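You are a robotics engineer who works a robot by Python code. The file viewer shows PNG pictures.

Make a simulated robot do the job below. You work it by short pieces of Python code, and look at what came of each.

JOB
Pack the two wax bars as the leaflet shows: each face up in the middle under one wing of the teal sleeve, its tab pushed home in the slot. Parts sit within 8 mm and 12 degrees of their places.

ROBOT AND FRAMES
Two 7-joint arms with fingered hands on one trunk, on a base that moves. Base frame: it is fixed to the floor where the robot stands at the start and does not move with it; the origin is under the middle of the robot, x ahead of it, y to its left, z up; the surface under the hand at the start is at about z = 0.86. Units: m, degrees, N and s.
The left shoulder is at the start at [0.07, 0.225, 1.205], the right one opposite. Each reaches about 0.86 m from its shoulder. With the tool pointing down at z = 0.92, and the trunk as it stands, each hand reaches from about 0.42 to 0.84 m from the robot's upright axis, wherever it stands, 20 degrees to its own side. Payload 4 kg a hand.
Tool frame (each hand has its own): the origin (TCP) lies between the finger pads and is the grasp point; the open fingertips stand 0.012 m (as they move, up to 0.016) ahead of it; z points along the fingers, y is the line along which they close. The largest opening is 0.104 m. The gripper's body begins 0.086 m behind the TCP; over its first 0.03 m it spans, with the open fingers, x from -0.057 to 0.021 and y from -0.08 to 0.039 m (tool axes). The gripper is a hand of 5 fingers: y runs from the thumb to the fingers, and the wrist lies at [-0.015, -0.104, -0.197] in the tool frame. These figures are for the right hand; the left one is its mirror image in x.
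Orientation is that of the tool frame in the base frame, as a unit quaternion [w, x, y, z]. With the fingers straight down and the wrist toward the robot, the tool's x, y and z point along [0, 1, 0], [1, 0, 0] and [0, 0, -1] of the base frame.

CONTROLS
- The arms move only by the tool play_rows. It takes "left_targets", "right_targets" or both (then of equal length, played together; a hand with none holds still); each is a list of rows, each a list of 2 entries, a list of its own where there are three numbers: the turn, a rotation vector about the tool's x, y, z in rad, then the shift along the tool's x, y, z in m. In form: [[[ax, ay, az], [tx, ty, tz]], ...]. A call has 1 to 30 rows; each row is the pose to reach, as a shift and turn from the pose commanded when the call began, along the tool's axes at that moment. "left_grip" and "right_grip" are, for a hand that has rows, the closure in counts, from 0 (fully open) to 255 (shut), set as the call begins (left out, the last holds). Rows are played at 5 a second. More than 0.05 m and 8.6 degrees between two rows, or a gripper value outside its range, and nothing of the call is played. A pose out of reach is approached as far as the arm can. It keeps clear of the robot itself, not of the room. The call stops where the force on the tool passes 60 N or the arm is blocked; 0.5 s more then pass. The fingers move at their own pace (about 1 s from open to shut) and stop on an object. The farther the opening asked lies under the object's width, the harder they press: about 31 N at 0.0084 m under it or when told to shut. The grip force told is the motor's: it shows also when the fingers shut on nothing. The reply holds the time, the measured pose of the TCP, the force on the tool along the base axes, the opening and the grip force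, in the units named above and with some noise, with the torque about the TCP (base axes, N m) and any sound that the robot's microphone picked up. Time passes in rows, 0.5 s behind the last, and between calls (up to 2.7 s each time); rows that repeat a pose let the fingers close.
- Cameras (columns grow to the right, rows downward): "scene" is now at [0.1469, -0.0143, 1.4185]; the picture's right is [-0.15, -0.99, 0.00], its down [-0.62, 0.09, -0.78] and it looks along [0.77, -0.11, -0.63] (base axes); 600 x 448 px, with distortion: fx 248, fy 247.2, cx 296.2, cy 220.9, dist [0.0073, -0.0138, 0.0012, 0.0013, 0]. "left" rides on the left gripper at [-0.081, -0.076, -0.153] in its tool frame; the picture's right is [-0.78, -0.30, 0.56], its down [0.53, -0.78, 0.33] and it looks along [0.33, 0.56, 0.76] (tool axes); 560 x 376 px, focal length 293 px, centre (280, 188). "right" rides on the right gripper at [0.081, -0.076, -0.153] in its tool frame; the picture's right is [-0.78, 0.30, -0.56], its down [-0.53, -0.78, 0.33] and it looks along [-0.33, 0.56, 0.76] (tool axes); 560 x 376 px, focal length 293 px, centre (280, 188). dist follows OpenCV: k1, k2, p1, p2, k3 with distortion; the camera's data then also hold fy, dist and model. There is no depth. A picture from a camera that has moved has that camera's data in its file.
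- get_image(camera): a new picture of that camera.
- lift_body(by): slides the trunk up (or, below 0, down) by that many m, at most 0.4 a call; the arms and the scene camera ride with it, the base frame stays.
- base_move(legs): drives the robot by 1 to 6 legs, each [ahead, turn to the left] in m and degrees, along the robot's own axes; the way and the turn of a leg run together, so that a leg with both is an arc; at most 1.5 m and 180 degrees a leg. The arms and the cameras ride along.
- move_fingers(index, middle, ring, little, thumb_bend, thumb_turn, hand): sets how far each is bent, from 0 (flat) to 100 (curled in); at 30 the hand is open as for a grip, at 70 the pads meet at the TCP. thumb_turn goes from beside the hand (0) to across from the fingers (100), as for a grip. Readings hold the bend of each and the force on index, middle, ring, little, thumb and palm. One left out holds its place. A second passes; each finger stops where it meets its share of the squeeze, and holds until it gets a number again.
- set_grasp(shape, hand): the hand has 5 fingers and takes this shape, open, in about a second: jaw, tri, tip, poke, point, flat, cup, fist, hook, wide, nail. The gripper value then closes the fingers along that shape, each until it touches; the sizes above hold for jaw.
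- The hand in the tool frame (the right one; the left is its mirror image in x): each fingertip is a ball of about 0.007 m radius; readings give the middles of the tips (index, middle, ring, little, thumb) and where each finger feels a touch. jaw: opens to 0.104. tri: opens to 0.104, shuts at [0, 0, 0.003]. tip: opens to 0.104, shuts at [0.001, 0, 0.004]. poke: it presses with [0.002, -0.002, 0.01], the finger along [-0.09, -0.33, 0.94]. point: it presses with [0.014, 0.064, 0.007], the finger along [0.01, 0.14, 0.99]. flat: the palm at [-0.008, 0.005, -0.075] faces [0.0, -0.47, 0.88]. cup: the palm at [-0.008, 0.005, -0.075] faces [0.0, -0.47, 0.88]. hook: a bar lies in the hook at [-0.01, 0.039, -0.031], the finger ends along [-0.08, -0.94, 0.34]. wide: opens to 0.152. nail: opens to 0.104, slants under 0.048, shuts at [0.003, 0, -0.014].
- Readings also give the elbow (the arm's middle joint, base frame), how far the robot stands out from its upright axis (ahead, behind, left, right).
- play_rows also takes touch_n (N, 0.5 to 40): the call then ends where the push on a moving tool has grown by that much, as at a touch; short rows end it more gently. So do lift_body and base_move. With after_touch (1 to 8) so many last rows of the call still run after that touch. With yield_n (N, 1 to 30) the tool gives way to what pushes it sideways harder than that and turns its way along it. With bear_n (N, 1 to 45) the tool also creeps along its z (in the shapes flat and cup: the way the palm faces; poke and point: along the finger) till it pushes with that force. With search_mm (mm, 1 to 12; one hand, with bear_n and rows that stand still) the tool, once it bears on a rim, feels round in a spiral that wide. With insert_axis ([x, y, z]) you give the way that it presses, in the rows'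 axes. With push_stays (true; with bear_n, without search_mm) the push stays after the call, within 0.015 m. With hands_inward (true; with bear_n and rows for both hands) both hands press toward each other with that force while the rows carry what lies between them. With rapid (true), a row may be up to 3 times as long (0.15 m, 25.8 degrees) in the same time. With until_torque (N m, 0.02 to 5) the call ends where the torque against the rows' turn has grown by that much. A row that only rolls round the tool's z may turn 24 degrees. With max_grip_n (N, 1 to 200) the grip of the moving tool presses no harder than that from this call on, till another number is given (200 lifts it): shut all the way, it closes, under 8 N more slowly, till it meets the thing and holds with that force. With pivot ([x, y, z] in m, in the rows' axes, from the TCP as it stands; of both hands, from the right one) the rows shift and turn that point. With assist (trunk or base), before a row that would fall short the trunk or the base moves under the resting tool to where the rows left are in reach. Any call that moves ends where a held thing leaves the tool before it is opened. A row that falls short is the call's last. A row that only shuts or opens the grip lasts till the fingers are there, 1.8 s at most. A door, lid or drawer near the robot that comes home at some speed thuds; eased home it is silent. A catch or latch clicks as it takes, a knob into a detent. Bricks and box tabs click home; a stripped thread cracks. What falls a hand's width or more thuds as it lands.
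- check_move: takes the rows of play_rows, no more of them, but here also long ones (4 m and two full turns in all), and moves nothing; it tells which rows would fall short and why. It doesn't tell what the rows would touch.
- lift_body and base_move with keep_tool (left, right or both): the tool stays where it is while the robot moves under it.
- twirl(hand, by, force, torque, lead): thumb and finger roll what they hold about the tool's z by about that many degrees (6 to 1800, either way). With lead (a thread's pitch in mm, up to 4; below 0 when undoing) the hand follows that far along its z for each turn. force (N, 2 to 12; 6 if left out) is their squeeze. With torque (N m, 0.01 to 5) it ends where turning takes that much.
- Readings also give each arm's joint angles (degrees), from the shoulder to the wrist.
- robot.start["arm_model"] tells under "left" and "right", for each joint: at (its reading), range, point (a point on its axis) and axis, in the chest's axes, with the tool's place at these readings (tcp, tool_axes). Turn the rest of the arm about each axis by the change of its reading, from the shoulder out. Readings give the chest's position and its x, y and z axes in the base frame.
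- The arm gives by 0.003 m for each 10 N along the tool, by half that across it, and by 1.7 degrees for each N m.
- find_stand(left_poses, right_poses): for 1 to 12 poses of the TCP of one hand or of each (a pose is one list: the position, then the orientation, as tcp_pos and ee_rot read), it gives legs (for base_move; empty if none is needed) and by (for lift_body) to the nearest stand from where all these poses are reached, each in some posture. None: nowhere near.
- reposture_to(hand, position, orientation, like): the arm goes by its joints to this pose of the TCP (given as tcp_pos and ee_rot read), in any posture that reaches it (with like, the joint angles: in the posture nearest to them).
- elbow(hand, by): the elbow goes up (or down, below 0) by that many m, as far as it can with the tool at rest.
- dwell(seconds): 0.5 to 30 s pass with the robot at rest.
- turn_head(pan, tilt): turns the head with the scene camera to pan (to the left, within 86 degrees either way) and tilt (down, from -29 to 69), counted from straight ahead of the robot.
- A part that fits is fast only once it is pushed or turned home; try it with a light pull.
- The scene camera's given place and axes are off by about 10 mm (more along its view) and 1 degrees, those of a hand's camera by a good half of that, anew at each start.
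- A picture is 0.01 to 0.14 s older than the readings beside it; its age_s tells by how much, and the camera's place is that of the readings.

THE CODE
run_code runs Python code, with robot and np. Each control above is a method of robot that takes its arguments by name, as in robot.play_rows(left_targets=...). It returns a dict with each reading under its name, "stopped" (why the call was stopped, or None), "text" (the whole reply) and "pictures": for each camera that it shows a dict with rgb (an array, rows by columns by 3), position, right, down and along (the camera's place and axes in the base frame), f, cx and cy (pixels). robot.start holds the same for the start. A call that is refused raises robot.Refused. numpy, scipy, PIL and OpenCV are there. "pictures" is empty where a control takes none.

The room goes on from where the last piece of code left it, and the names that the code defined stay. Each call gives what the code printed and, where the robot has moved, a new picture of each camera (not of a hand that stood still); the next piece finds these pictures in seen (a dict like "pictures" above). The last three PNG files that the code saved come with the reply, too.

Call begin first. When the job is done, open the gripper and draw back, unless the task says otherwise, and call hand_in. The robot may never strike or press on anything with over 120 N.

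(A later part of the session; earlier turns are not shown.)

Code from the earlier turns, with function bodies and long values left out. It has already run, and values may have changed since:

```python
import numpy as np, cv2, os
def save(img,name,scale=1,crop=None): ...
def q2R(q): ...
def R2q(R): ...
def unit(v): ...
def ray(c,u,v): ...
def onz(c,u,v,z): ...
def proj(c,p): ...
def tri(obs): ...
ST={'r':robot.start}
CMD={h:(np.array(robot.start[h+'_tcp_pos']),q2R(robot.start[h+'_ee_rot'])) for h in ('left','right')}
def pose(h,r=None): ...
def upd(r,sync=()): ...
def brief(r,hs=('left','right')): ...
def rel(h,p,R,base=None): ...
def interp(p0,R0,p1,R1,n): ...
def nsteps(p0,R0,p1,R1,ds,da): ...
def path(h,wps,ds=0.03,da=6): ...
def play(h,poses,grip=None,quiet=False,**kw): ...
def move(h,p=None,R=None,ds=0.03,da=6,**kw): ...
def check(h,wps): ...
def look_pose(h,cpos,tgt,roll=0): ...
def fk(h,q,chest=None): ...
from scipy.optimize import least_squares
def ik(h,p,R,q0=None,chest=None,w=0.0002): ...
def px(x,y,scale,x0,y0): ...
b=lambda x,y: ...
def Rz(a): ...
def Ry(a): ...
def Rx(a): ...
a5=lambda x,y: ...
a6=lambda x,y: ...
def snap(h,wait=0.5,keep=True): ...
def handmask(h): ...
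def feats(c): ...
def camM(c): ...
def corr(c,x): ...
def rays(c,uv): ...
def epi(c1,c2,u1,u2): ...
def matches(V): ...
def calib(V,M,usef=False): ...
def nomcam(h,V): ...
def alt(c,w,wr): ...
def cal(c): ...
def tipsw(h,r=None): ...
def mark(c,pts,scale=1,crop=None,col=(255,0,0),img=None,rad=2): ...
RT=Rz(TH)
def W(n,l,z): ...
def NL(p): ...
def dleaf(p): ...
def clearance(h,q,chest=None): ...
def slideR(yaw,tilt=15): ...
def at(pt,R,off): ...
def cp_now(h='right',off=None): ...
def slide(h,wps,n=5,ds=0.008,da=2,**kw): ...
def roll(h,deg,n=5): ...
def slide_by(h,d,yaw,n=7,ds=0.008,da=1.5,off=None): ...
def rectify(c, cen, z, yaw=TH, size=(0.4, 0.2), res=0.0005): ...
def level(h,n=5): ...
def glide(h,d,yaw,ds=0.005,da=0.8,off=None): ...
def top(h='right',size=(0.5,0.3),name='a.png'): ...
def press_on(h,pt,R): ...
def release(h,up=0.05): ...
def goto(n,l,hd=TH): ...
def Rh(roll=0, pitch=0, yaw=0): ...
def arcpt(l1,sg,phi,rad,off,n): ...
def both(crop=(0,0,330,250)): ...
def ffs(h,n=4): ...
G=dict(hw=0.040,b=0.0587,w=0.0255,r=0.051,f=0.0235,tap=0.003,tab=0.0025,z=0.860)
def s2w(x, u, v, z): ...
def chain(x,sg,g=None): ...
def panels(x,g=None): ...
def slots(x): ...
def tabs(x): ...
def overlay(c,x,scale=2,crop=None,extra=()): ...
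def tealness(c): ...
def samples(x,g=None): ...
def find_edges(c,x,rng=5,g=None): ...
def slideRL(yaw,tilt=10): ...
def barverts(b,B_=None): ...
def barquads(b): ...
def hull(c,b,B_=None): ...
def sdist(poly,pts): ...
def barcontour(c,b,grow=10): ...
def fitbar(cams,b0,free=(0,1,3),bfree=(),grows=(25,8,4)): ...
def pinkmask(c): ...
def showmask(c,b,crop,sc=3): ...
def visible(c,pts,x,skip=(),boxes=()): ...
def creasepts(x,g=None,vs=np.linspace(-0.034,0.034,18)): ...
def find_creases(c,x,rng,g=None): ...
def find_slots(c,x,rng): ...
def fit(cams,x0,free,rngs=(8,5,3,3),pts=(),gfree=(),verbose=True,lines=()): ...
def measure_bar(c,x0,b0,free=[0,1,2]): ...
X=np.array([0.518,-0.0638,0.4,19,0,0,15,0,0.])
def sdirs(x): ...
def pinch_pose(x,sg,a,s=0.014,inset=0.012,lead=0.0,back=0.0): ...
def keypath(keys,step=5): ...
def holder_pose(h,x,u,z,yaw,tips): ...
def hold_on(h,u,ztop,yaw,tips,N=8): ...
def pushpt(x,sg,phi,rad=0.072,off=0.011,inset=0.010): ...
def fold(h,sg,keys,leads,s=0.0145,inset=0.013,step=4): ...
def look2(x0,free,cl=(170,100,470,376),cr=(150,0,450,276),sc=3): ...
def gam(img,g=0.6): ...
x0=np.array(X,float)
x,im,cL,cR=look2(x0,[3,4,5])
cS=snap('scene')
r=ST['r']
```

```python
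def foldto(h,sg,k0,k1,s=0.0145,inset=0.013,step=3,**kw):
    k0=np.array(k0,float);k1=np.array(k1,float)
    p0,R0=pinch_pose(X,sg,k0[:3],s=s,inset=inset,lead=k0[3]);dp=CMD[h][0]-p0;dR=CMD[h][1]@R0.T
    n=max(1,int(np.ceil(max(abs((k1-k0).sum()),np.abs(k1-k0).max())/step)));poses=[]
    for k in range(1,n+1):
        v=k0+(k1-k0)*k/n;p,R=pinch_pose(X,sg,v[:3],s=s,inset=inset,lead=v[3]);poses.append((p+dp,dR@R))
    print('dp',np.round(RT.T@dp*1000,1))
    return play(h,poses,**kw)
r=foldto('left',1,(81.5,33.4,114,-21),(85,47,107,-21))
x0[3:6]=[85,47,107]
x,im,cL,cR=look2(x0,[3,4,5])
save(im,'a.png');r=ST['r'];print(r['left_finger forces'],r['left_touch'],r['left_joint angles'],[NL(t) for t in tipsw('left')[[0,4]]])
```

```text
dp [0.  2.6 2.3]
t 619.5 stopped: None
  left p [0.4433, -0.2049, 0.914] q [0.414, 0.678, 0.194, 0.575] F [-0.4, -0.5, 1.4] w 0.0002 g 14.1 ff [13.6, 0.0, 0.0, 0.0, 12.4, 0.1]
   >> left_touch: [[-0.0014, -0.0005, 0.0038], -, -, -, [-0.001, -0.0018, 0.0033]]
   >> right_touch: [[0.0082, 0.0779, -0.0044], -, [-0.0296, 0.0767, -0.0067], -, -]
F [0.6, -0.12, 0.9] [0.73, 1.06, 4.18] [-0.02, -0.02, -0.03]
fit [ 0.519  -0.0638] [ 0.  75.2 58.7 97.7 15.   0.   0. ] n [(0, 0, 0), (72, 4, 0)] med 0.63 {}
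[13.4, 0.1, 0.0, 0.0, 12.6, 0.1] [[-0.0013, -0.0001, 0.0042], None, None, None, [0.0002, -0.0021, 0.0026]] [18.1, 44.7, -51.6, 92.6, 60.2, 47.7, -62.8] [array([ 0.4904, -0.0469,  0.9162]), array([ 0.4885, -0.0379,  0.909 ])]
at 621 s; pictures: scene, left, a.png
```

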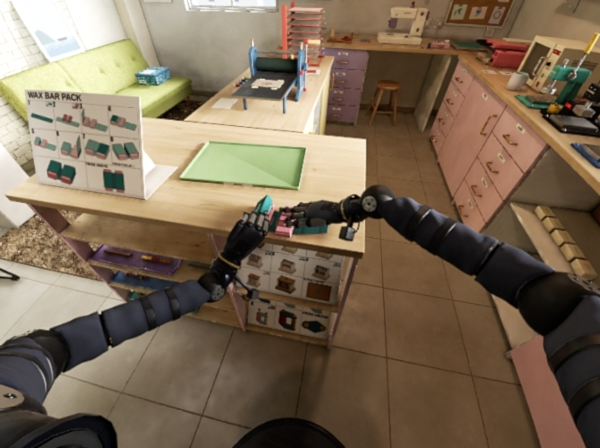

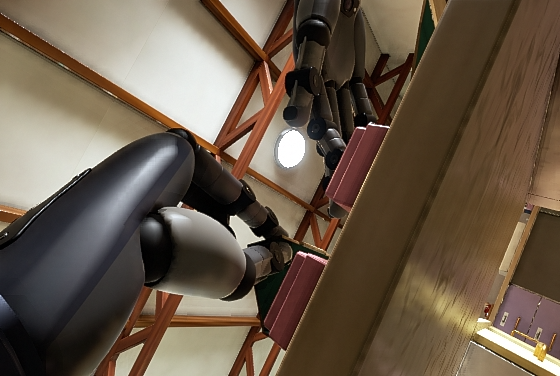

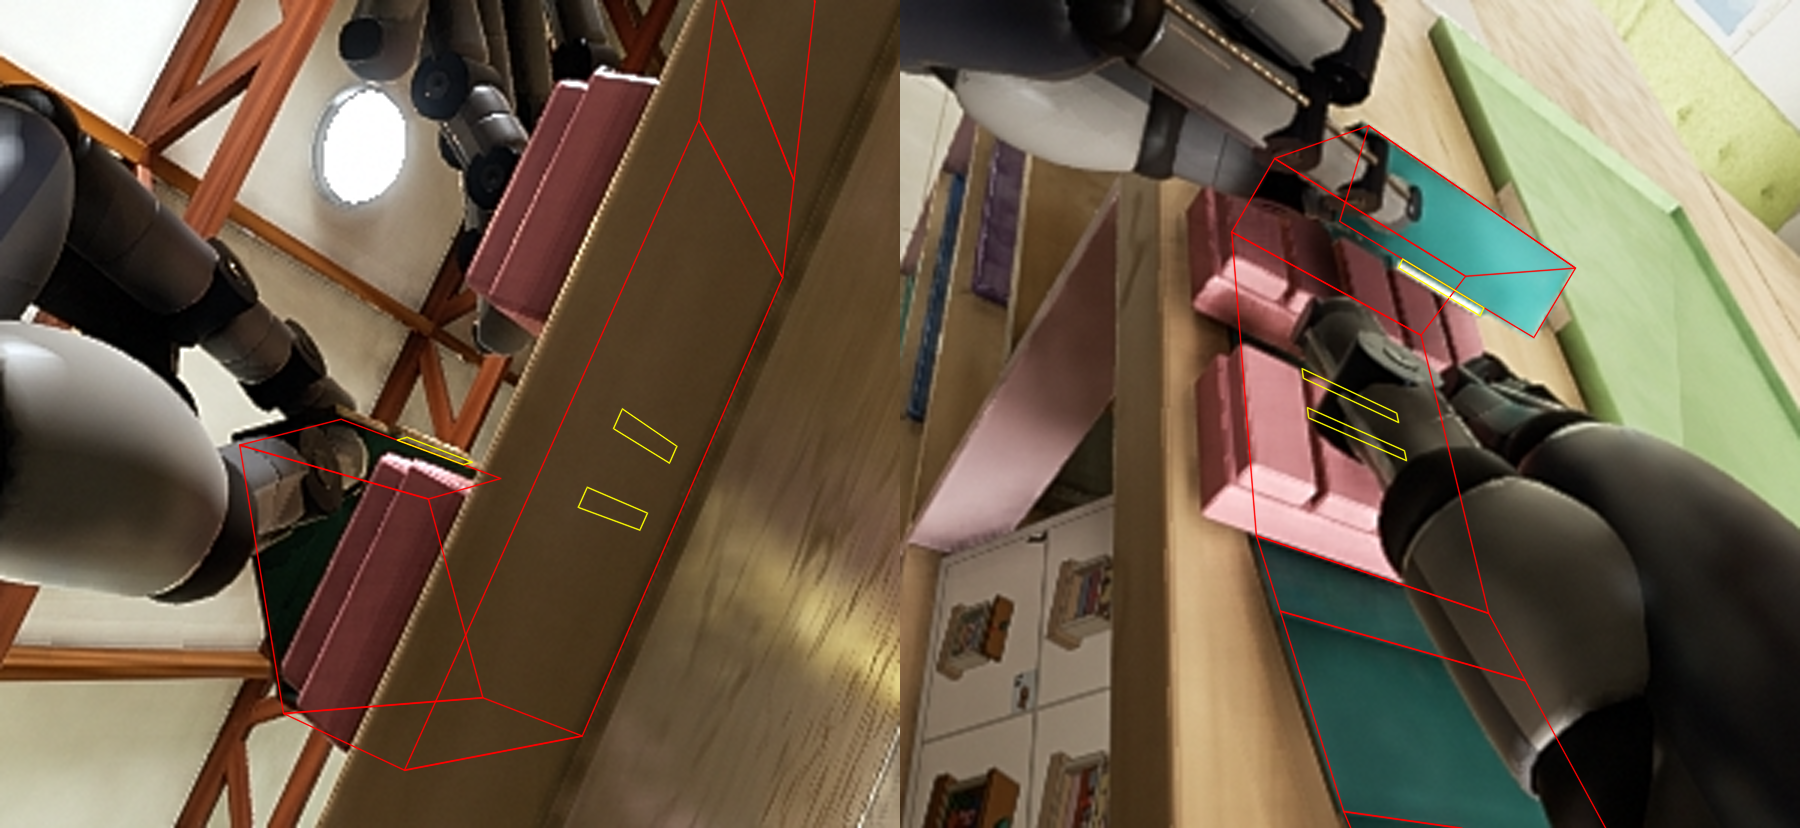

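```python
r=foldto('left',1,(78,55,99,-14),(69,69,104,-24),step=2)
x0[3:6]=[69,69,104]
x,im,cL,cR=look2(x0,[3,4,5])
save(im,'a.png');r=ST['r'];print(r['left_finger forces'],r['left_touch'],r['left_joint angles'],[NL(t) for t in tipsw('left')[[0,4]]])
save(gam(cL['rgb'],0.6) if True else cL['rgb'],'b.png',scale=6,crop=(220,210,360,360))
```

```text
dp [0.  1.6 2.3]
t 622.5 stopped: None
  left p [0.4451, -0.2036, 0.9086] q [0.414, 0.679, 0.194, 0.575] F [-1.0, -0.6, 1.3] w 0.0002 g 13.9 ff [14.2, 0.0, 0.1, 0.0, 12.8, 0.0]
   >> left_touch: [[-0.0004, 0.0007, 0.0046], -, -, -, [-0.0024, -0.0022, 0.0028]]
   >> right_touch: [[0.0081, 0.0787, -0.0057], -, [-0.0293, 0.0756, -0.0073], -, -]
F [-0.9, -0.71, 1.47] [0.58, 1.14, 3.37] [0.0, -0.03, 0.0]
fit [ 0.519  -0.0638] [ 0.  68.2 70.9 94.6 15.   0.   0. ] n [(0, 0, 0), (71, 4, 0)] med 0.95 {}
[14.1, 0.0, 0.0, 0.0, 12.9, 0.1] [[-0.0006, 0.0002, 0.0038], None, None, None, [-0.0025, -0.0019, 0.0036]] [18.1, 44.5, -51.9, 91.5, 59.5, 48.5, -61.8] [array([ 0.4917, -0.0447,  0.9105]), array([ 0.4898, -0.0357,  0.9033])]
at 624 s; pictures: scene, left, a.png, b.png
```

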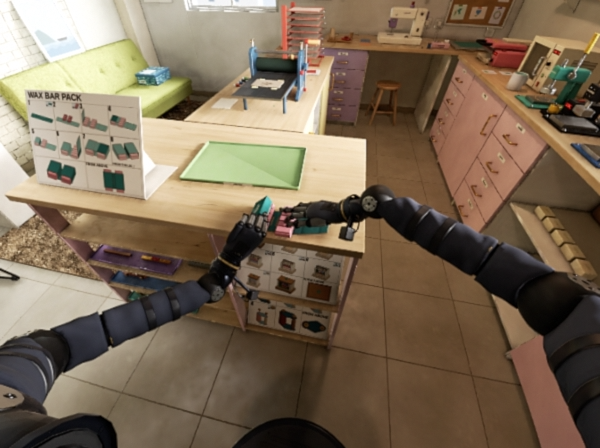

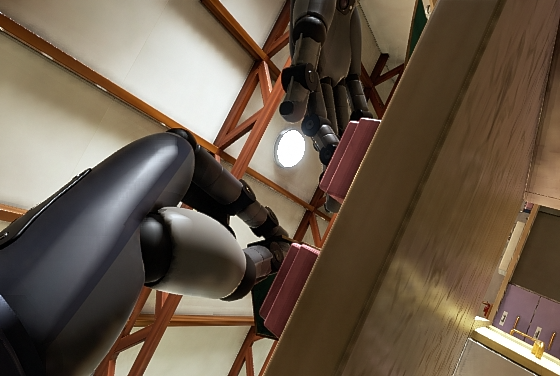

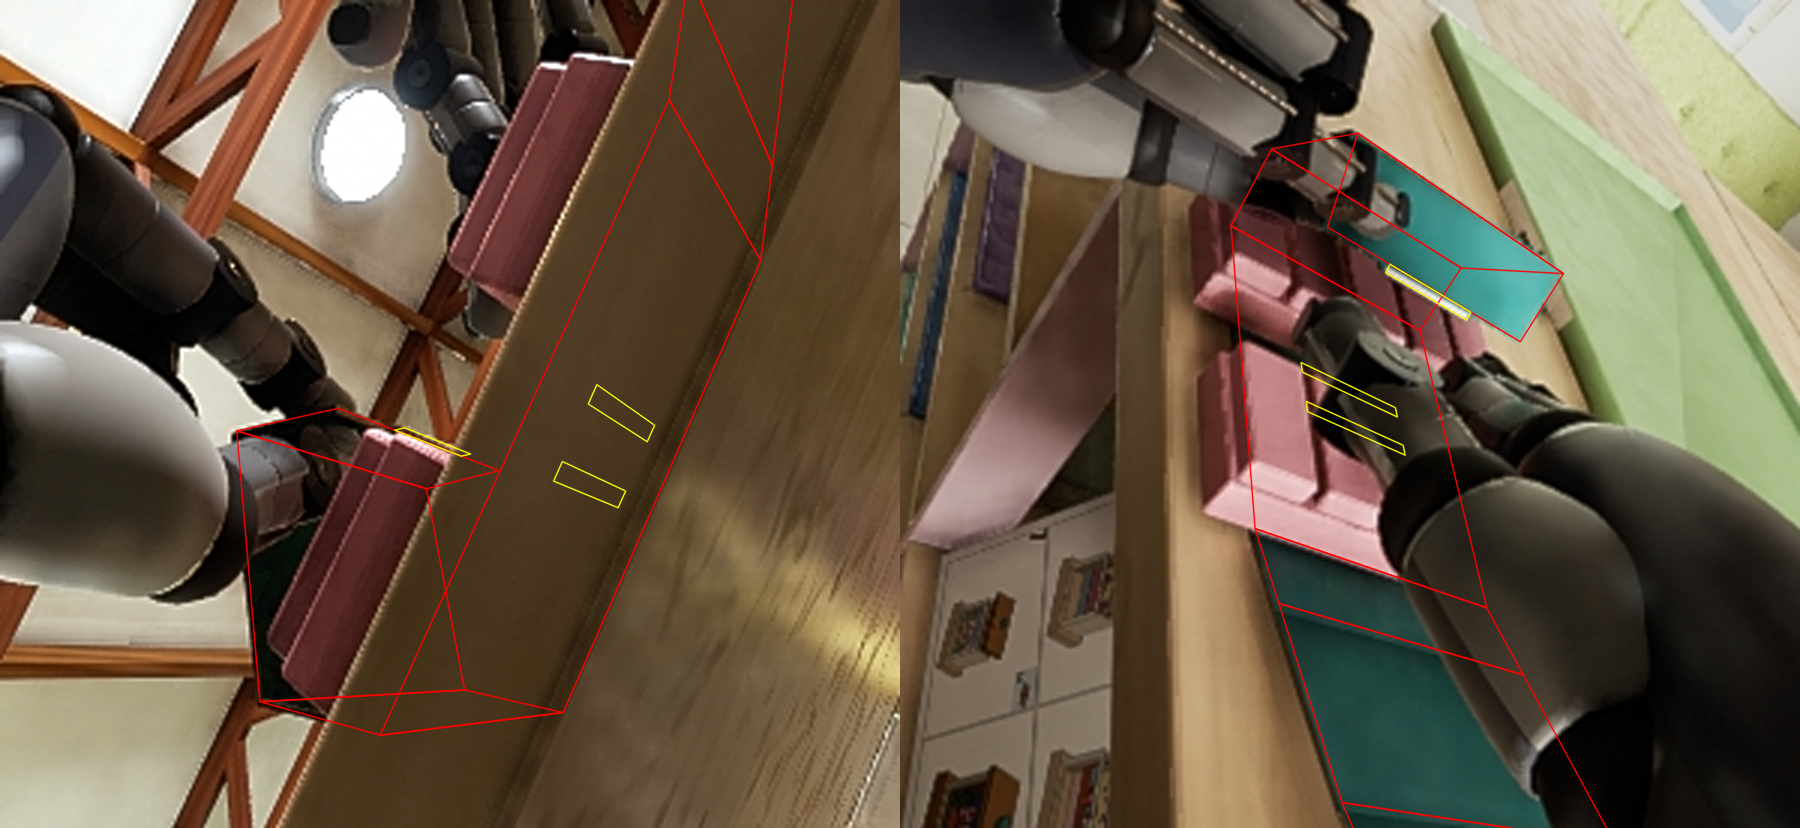

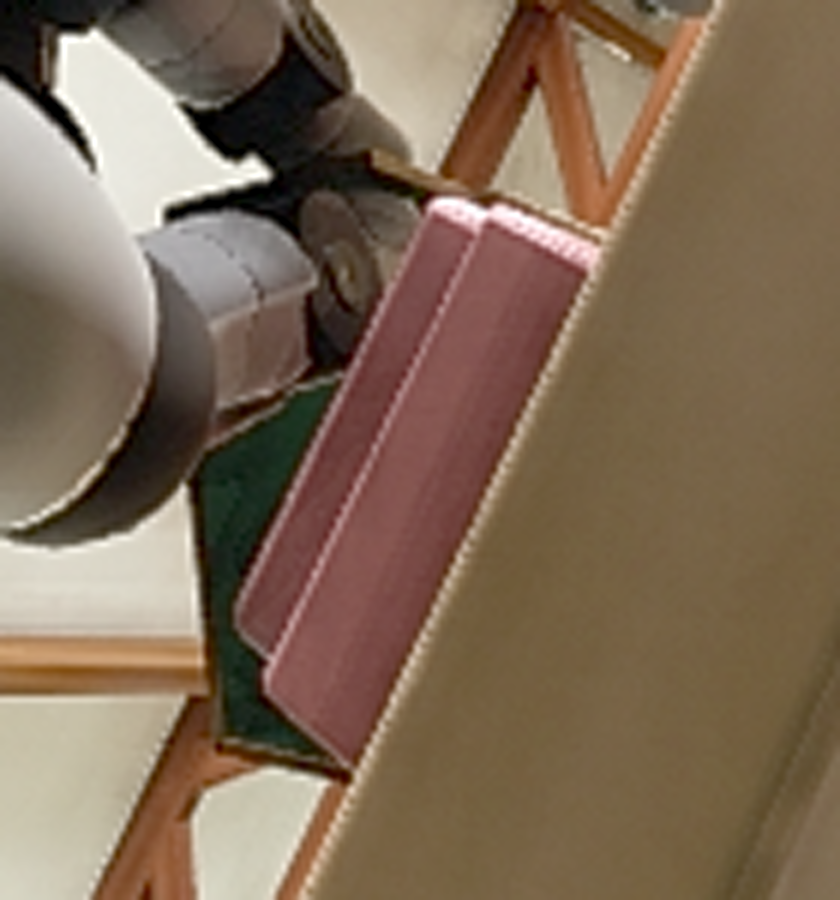

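```python
r=foldto('left',1,(68,70,97,-20),(61,51,93,-8),step=3)
r=play('left',[CMD['left']]*3,grip=228)
p,R=CMD['left'];r=move('left',p+W(-0.03,0,0)-W(0,0,0),R,ds=0.006)
x0[3:6]=[60,49,92]
x,im,cL,cR=look2(x0,[0,1,2,3,4,5])
save(im,'a.png');r=ST['r'];print(r['left_finger forces'],r['left_touch'],r['left_joint angles'],[NL(t) for t in tipsw('left')[[0,4]]])
```

```text
dp [0.  2.6 1.4]
t 625.3 stopped: None
  left p [0.4512, -0.1858, 0.9277] q [0.5, 0.64, 0.299, 0.501] F [-1.0, 0.0, 0.9] w 0.0002 g 13.6 ff [13.5, 0.0, 0.0, 0.1, 13.0, 0.0]
   >> left_touch: [[-0.0019, 0.0006, 0.0038], -, -, -, [-0.0022, -0.0019, 0.0029]]
   >> right_touch: [[0.0077, 0.0781, -0.0067], -, [-0.0294, 0.0761, -0.0083], -, -]
t 627.2 stopped: None
  left p [0.4513, -0.186, 0.9276] q [0.5, 0.64, 0.298, 0.501] F [-0.9, 0.5, -0.2] w 0.0111 g 0.1 ff [0.0, 0.0, 0.0, 0.0, 0.0, 0.1]
   >> right_touch: [[0.0084, 0.0769, -0.0065], -, [-0.0295, 0.0765, -0.008], -, -]
t 628.9 stopped: None
  left p [0.4239, -0.1758, 0.9264] q [0.499, 0.641, 0.297, 0.501] F [-0.2, 0.1, 0.6] w 0.011 g 0.1 ff [0.0, 0.1, 0.0, 0.0, 0.0, 0.1]
   >> right_touch: [[0.0085, 0.0773, -0.0057], -, [-0.0289, 0.0754, -0.0082], -, -]
F [0.1, 0.23, -0.23] [0.59, 0.71, 3.76] [-0.01, -0.01, 0.0]
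fit [ 0.5187 -0.0656] [-0.2 53.1 51.2 76.1 15.   0.   0. ] n [(29, 2, 0), (91, 7, 0)] med 0.35 {}
Traceback (most recent call last):
  File "code105", line 6, in <module>
    save(im,'a.png');r=ST['r'];print(r['left_finger forces'],r['left_touch'],r['left_joint angles'],[NL(t) for t in tipsw('left')[[0,4]]])
                                                             ~^^^^^^^^^^^^^^
KeyError: 'left_touch'
at 630 s; pictures: scene, left, a.png
```

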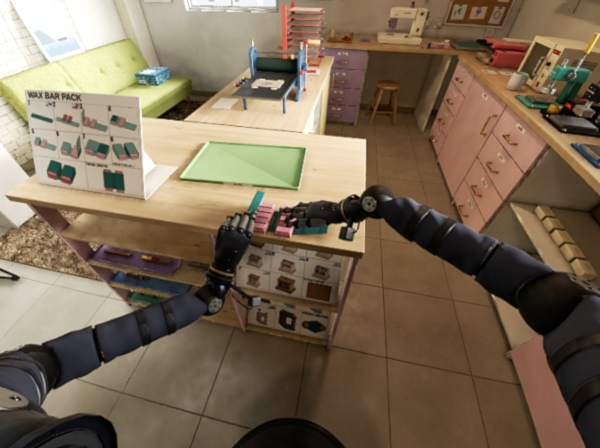

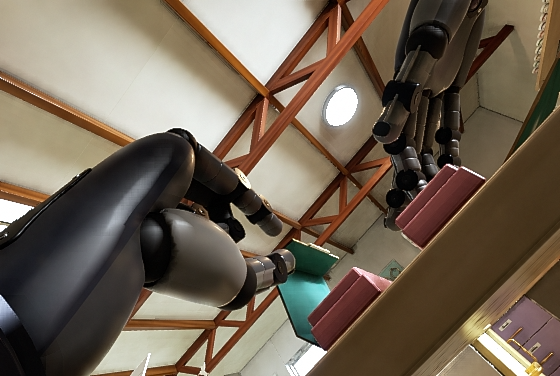

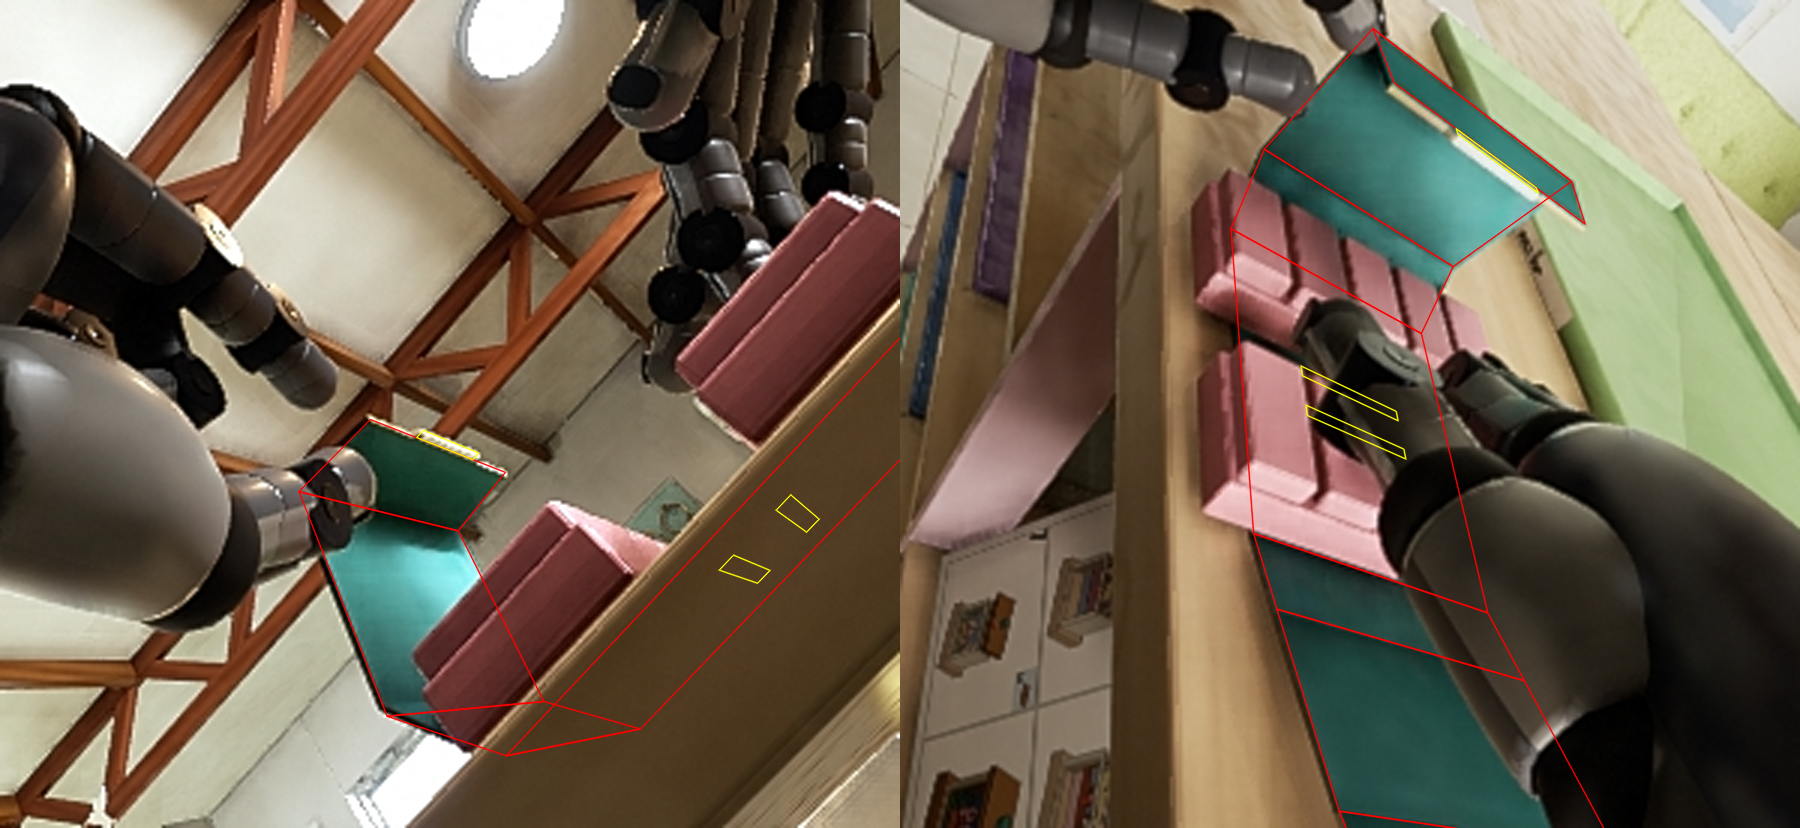

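```python
X=np.array(x,float);print(X)
def pinch_pose(x,sg,a,s=0.014,inset=0.012,lead=0.0,back=0.0):
    xx=np.array(x,float);xx[3:6]=a;ch=chain(xx,1);psi=np.radians(sum(a))
    d=np.array([np.cos(psi),np.sin(psi)]);m=np.array([np.sin(psi),-np.cos(psi)])
    c2=ch[2]+s*d+0.0008*m
    p=s2w(x,sg*c2[0],-G['hw']+inset-back,G['z']+c2[1])
    ev,eu=sdirs(x);ps=psi+np.radians(lead)
    y=sg*np.sin(ps)*eu-np.cos(ps)*np.array([0,0,1.])
    R=np.stack([np.cross(y,ev),y,ev],1)
    return p-R@np.array([-0.002*sg,-0.0007,0.0035]),R
r=play('left',[CMD['left']]*2,grip=218,quiet=True)
r=move('left',*pinch_pose(X,1,X[3:6],s=0.016,inset=0.014,lead=-13,back=0.028),ds=0.008,da=4)
print(np.round(r['left_fingertips'],4)[[0,4]])
r=move('left',*pinch_pose(X,1,X[3:6],s=0.016,inset=0.014,lead=-13),ds=0.005,da=4)
x,im,cL,cR=look2(X,[3,4,5])
save(im,'a.png');r=ST['r'];print(r['left_finger forces'],r['left_joint angles'],[NL(t) for t in tipsw('left')[[0,4]]])
```

```text
[ 0.5187 -0.0656 -0.2261 53.081  51.1737 76.0656 15.      0.      0.    ]
t 633.4 stopped: None
  left p [0.4283, -0.173, 0.9291] q [0.621, 0.53, 0.467, 0.34] F [0.7, 0.5, -0.3] w 0.0145 g 0.1 ff [0.0, 0.0, 0.0, 0.1, 0.0, 0.1]
   >> right_touch: [[0.0077, 0.0776, -0.0075], -, [-0.0289, 0.0764, -0.0081], -, -]
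[[-0.0011  0.0152  0.0037]
 [ 0.0002 -0.0147  0.0027]]
t 634.9 stopped: None
  left p [0.4541, -0.1834, 0.9312] q [0.621, 0.53, 0.467, 0.34] F [-0.6, -0.2, -0.6] w 0.0145 g 0.1 ff [0.1, 0.0, 0.0, 0.0, 0.0, 0.1]
   >> right_touch: [[0.0081, 0.0771, -0.007], -, [-0.03, 0.0765, -0.0077], -, -]
F [0.12, 0.13, 0.07] [0.95, 1.29, 2.97] [-0.01, 0.0, 0.02]
fit [ 0.5187 -0.0656] [-0.2 56.2 47.9 80.  15.   0.   0. ] n [(40, 1, 0), (84, 6, 0)] med 0.58 {}
[0.1, 0.0, 0.0, 0.0, 0.0, 0.1] [14.2, 32.7, -45.3, 89.8, 74.6, 65.5, -36.8] [array([ 0.4928, -0.0166,  0.9461]), array([ 0.4918, -0.0219,  0.9166])]
at 636 s; pictures: scene, left, a.png
```

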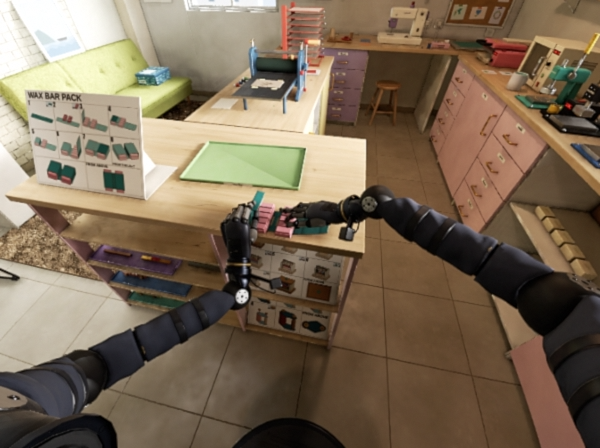

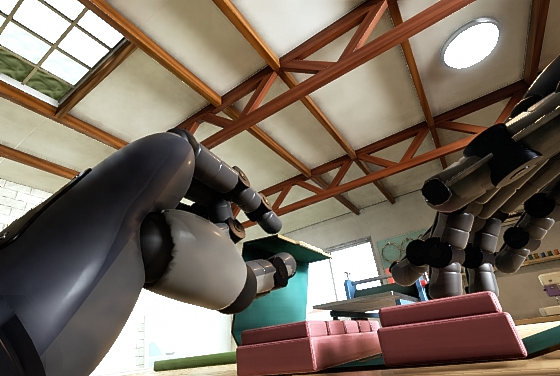

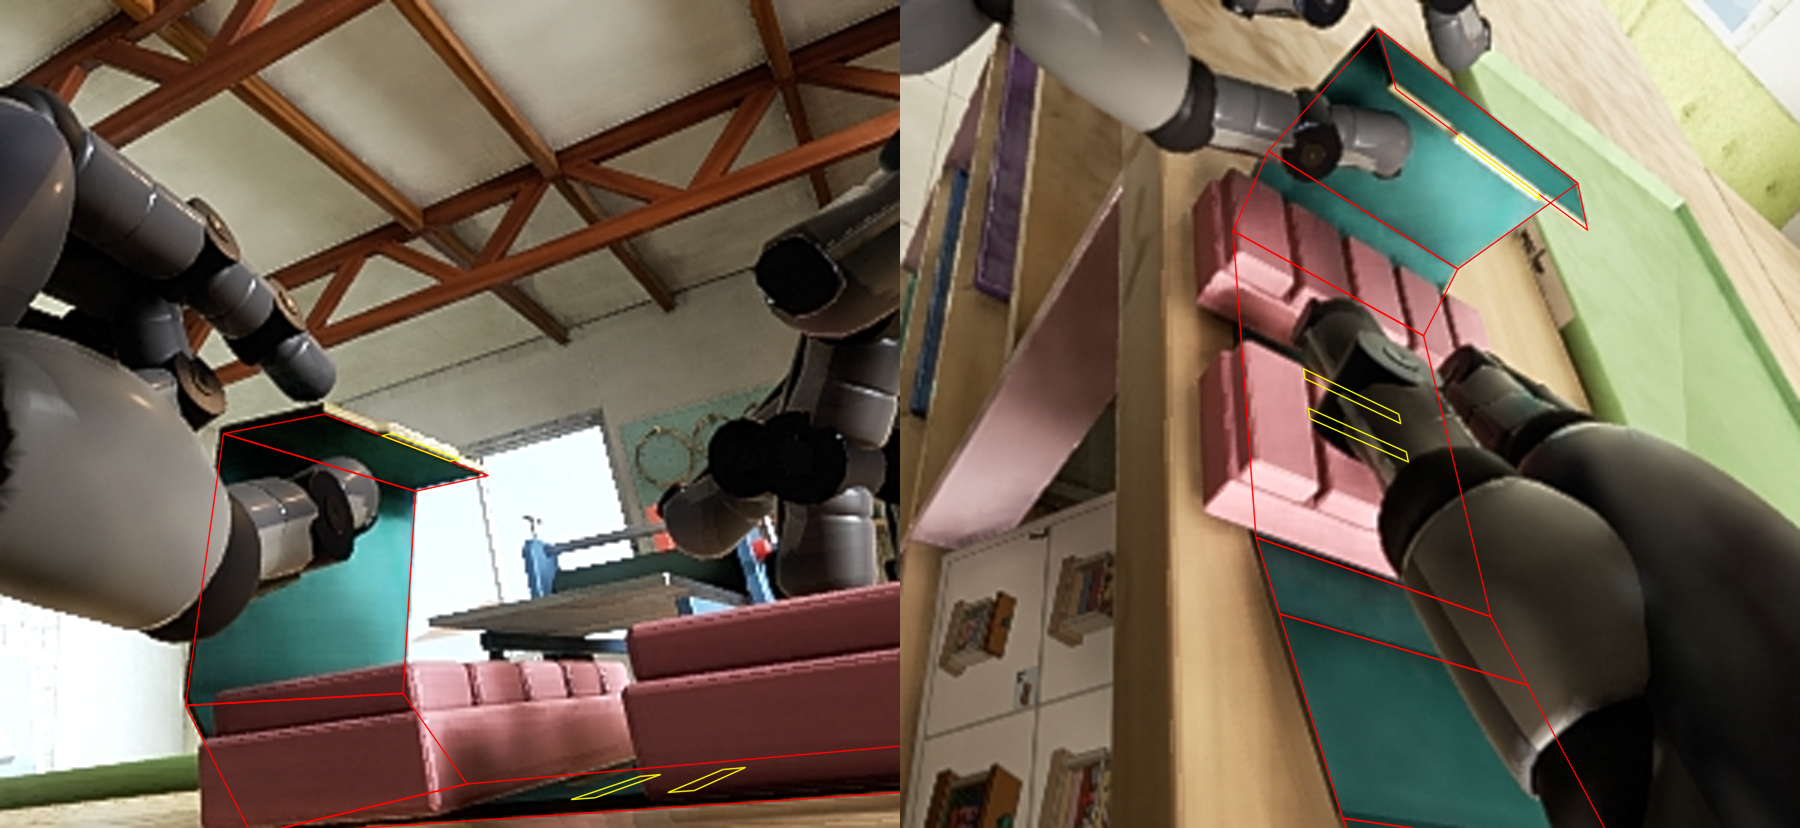

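```python
r=play('left',[CMD['left']]*4,grip=255,max_grip_n=14)
r=foldto('left',1,(53,51,76,-13),(52,55,118,-13),s=0.016,inset=0.014,step=3)
x0=X.copy();x0[3:6]=[52,55,118]
x,im,cL,cR=look2(x0,[3,4,5])
save(im,'a.png');r=ST['r'];print(r['left_finger forces'],r.get('left_touch'),r['left_joint angles'],[NL(t) for t in tipsw('left')[[0,4]]])
save(gam(cL['rgb'],0.6),'b.png',scale=6,crop=(220,210,360,360))
```

```text
t 637.6 stopped: None
  left p [0.455, -0.1842, 0.9314] q [0.621, 0.531, 0.466, 0.34] F [1.4, -0.3, 0.6] w 0.0 g 14.3 ff [13.4, 0.0, 0.1, 0.0, 12.7, 0.1]
   >> left_touch: [[-0.001, 0.0001, 0.0043], -, -, -, [-0.0014, -0.0035, 0.0023]]
   >> right_touch: [[0.008, 0.077, -0.0071], -, [-0.0303, 0.0767, -0.0083], -, -]
dp [-0.  -0.3 -0.1]
t 641.0 stopped: None
  left p [0.4529, -0.1827, 0.9208] q [0.445, 0.668, 0.229, 0.551] F [1.2, -1.0, 1.0] w 0.0 g 13.9 ff [13.8, 0.0, 0.1, 0.1, 13.0, 0.1]
   >> left_touch: [[-0.0014, 0.0008, 0.0037], -, -, -, [-0.0008, -0.0026, 0.0029]]
   >> right_touch: [[0.0072, 0.0768, -0.0065], -, [-0.0294, 0.0754, -0.0079], -, -]
F [0.42, -0.75, 0.4] [0.36, 0.49, 3.05] [-0.03, 0.02, 0.0]
fit [ 0.5187 -0.0656] [ -0.2  52.5  57.8 118.5  15.    0.    0. ] n [(18, 0, 0), (74, 7, 0)] med 1.0 {}
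[12.9, 0.0, 0.0, 0.1, 12.4, 0.1] [[-0.0026, 0.0003, 0.0035], None, None, None, [-0.0012, -0.002, 0.0028]] [17.9, 46.3, -51.2, 91.7, 61.7, 51.8, -56.5] [array([ 0.4923, -0.0228,  0.9228]), array([ 0.4902, -0.0158,  0.9144])]
at 642 s; pictures: scene, left, a.png, b.png
```

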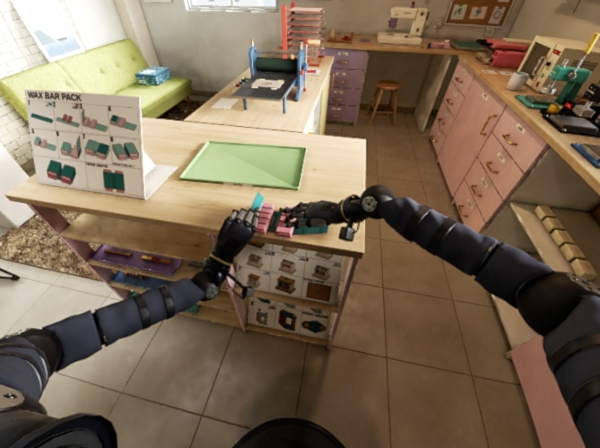

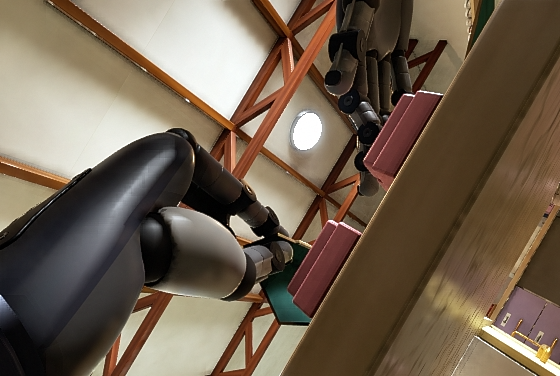

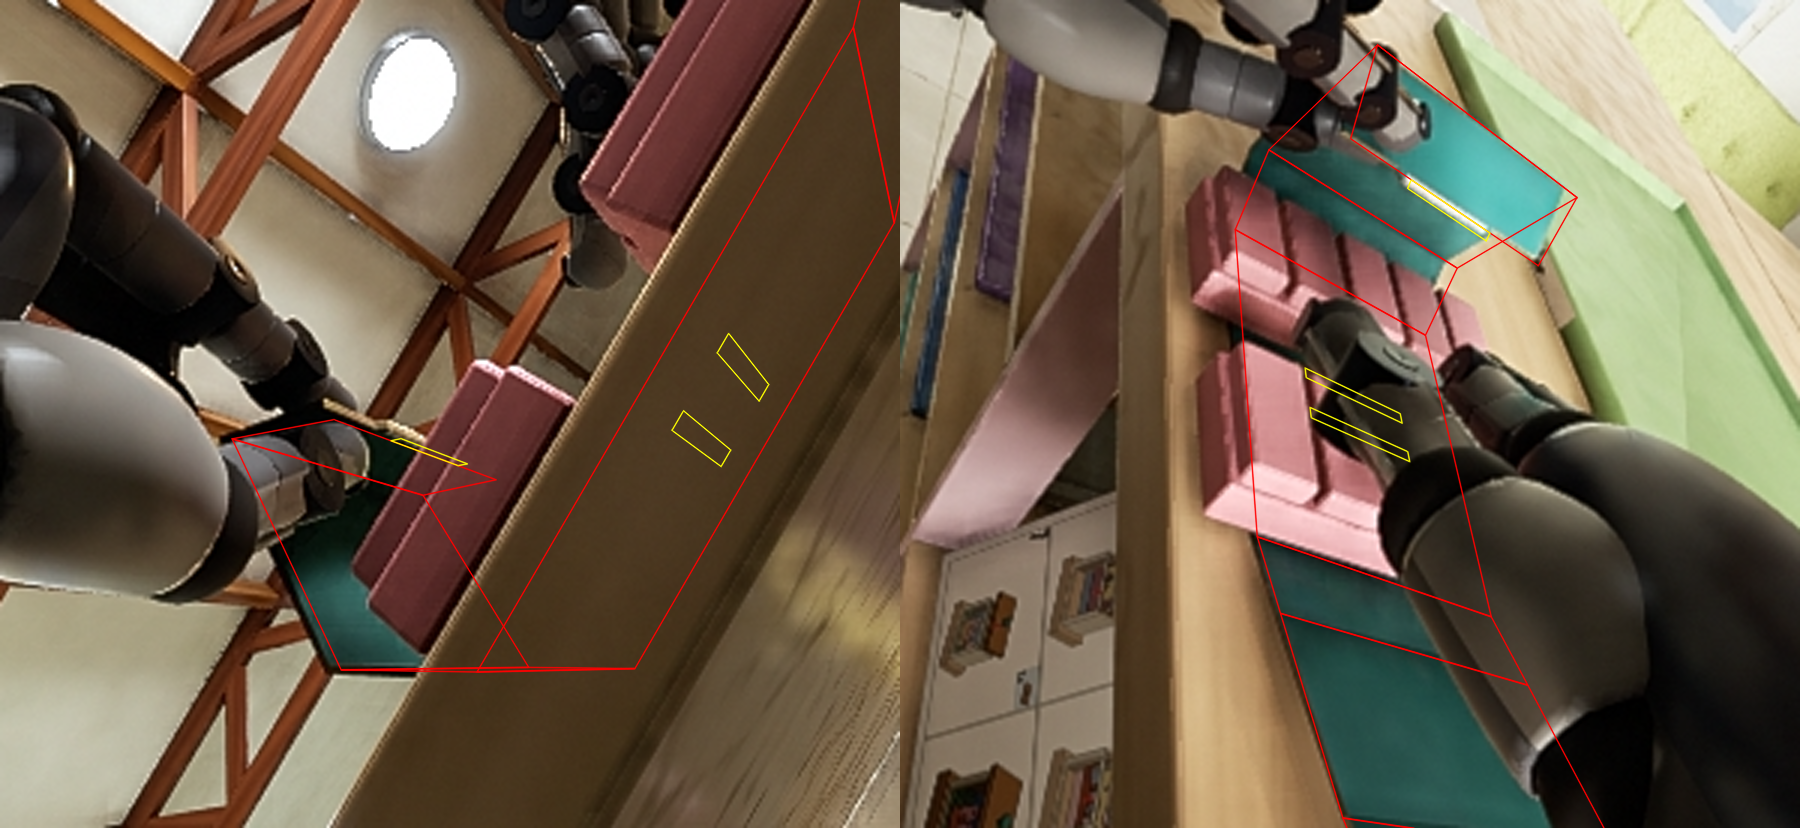

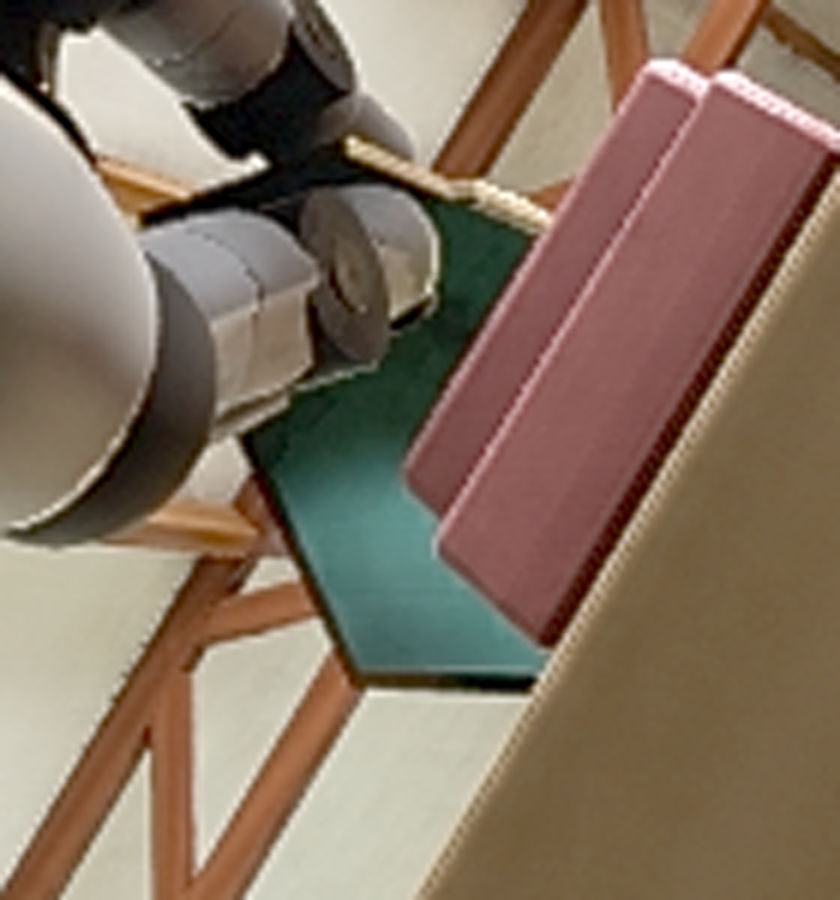

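```python
def cpt(x,sg,k,v,dz=0):
    c=chain(x,sg)[k];return s2w(x,sg*c[0],v,G['z']+c[1]+dz)
def mfit(obs,x0,free,dzfree=False,w=None):
    sc=np.array([0.001,0.001,0.5]+[1.]*6)[free]
    def f(y):
        xx=np.array(x0,float);xx[free]+=y[:len(free)]*sc;dz=y[-1]*0.001 if dzfree else 0
        res=[proj(c,cpt(xx,sg,k,v,dz))[0]-np.array(uv) for c,sg,k,v,uv in obs]
        return np.r_[np.concatenate(res),y*0.02]
    s=least_squares(f,np.zeros(len(free)+dzfree));xx=np.array(x0,float);xx[free]+=s.x[:len(free)]*sc
    print(np.round(xx[:2],4),np.round(xx[2:],1),'dz',round(s.x[-1],1) if dzfree else 0,'res',np.round(s.fun[:2*len(obs)],1));return xx
hw=G['hw']
obs=[(cL,1,1,-hw,px(362,676,6,220,210)),(cL,1,2,-hw,px(142,218,6,220,210)),(cL,1,3,-hw+0.003,px(348,146,6,220,210)),
     (cR,1,1,hw,px(537,280,3,150,0)),(cR,1,2,hw,px(663,190,3,150,0)),(cR,1,3,hw-0.003,px(637,262,3,150,0)),(cR,1,1,-hw,px(345,160,3,150,0))]
x1=mfit(obs,x,[3,4,5]);x1=mfit(obs,x,[0,1,2,3,4,5]);x1=mfit(obs,x,[0,1,2,3,4,5],True)
save(gam(cR['rgb'],0.8),'b.png',scale=7,crop=(235,0,395,130))
```

```text
[ 0.5187 -0.0656] [ -0.2  50.6  58.4 109.5  15.    0.    0. ] dz 0 res [ 3.3  2.4  2.3  2.5  1.   1.4  6.1 -4.2  3.9  1.3  3.  -0.4  7.4 -3.5]
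[ 0.5126 -0.0715] [ -0.7  43.2  64.  112.4  15.    0.    0. ] dz 0 res [ 3.5  0.2 -0.7  0.1 -1.1 -0.9  1.7 -2.6 -0.8  1.2 -2.3 -0.2  1.4 -2.6]
[ 0.5127 -0.0689] [ -0.7  51.2  56.  112.4  15.    0.    0. ] dz -2.4 res [ 3.5  0.2 -0.7  0.1 -1.1 -0.9  1.7 -2.6 -0.8  1.2 -2.3 -0.2  1.4 -2.6]
at 642 s; pictures: b.png
```

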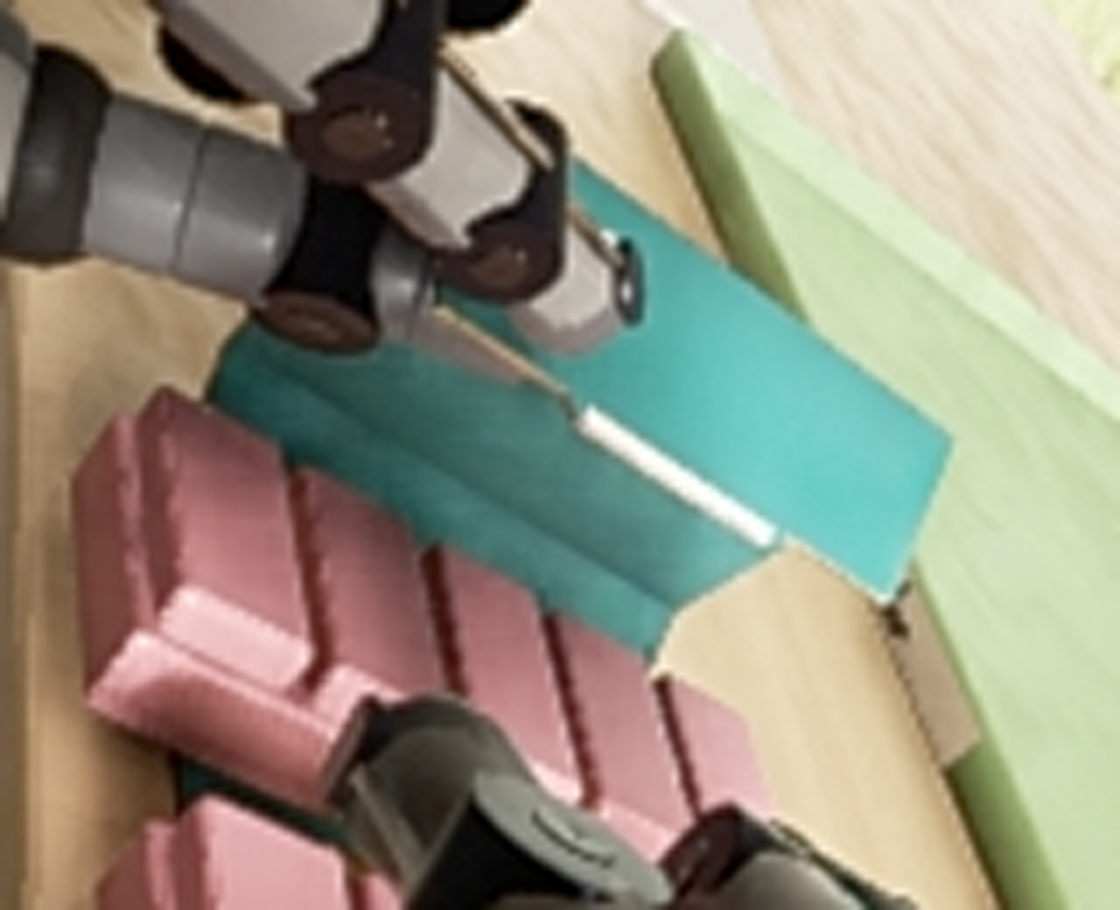

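```python
r=foldto('left',1,(50,58,111,-7),(46,61,121,-6),s=0.016,inset=0.014,step=3)
cR=cal(snap('right',keep=False));cL=cal(snap('left',keep=False));print(ST['r']['left_mean force'],ST['r']['right_finger forces'])
save(np.hstack([cv2.resize(gam(cL['rgb'],0.6)[210:360,220:360],None,fx=6,fy=6,interpolation=cv2.INTER_CUBIC),cv2.resize(gam(cR['rgb'],0.8)[0:150,235:395],None,fx=6,fy=6,interpolation=cv2.INTER_CUBIC)]),'b.png')
r=foldto('left',1,(46,61,121,-6),(53,52,88,-12),s=0.016,inset=0.014,step=4)
r=play('left',[CMD['left']]*3,grip=224,quiet=True)
p,R=CMD['left'];r=move('left',p+W(-0.03,0,0)-W(0,0,0),R,ds=0.006)
x0=X.copy();x0[3:6]=[53,52,86]
x,im,cL,cR=look2(x0,[0,1,2,3,4,5])
save(im,'a.png')
```

```text
dp [ 0.   1.  -0.6]
t 643.3 stopped: None
  left p [0.4548, -0.1797, 0.9185] q [0.394, 0.685, 0.171, 0.588] F [-0.4, -2.1, 0.0] w 0.0 g 13.8 ff [12.9, 0.0, 0.1, 0.0, 16.1, 0.0]
   >> left_touch: [[-0.002, 0.0, 0.0033], -, -, -, [-0.0016, -0.002, 0.0037]]
   >> right_touch: [[0.0079, 0.077, -0.0077], -, [-0.0284, 0.0765, -0.0086], -, -]
[0.24, -1.69, 0.13] [1.7, 0.0, 1.6, 0.0, 0.1, 0.0]
dp [ 0.   1.  -0.6]
t 646.8 stopped: None
  left p [0.4537, -0.1816, 0.9289] q [0.576, 0.584, 0.398, 0.411] F [-0.2, 0.2, 0.1] w 0.0 g 14.2 ff [12.8, 0.1, 0.0, 0.0, 12.6, 0.0]
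   >> left_touch: [[-0.0022, 0.0, 0.0042], -, -, -, [-0.0022, -0.0013, 0.0024]]
   >> right_touch: [[0.0081, 0.0771, -0.0068], -, [-0.028, 0.0766, -0.0077], -, -]
t 650.0 stopped: None
  left p [0.4255, -0.1714, 0.9283] q [0.574, 0.585, 0.398, 0.413] F [0.2, 0.3, 0.9] w 0.0104 g 0.2 ff [0.1, 0.0, 0.0, 0.0, 0.0, 0.0]
   >> right_touch: [[0.0091, 0.0773, -0.0073], -, [-0.0295, 0.0747, -0.0079], -, -]
F [-0.41, -0.02, -0.08] [0.56, 0.56, 3.63] [0.03, -0.03, -0.01]
fit [ 0.5169 -0.0641] [ 0.6 50.6 51.2 85.4 15.   0.   0. ] n [(31, 1, 0), (89, 7, 0)] med 0.63 {}
at 651 s; pictures: scene, left, b.png, a.png
```

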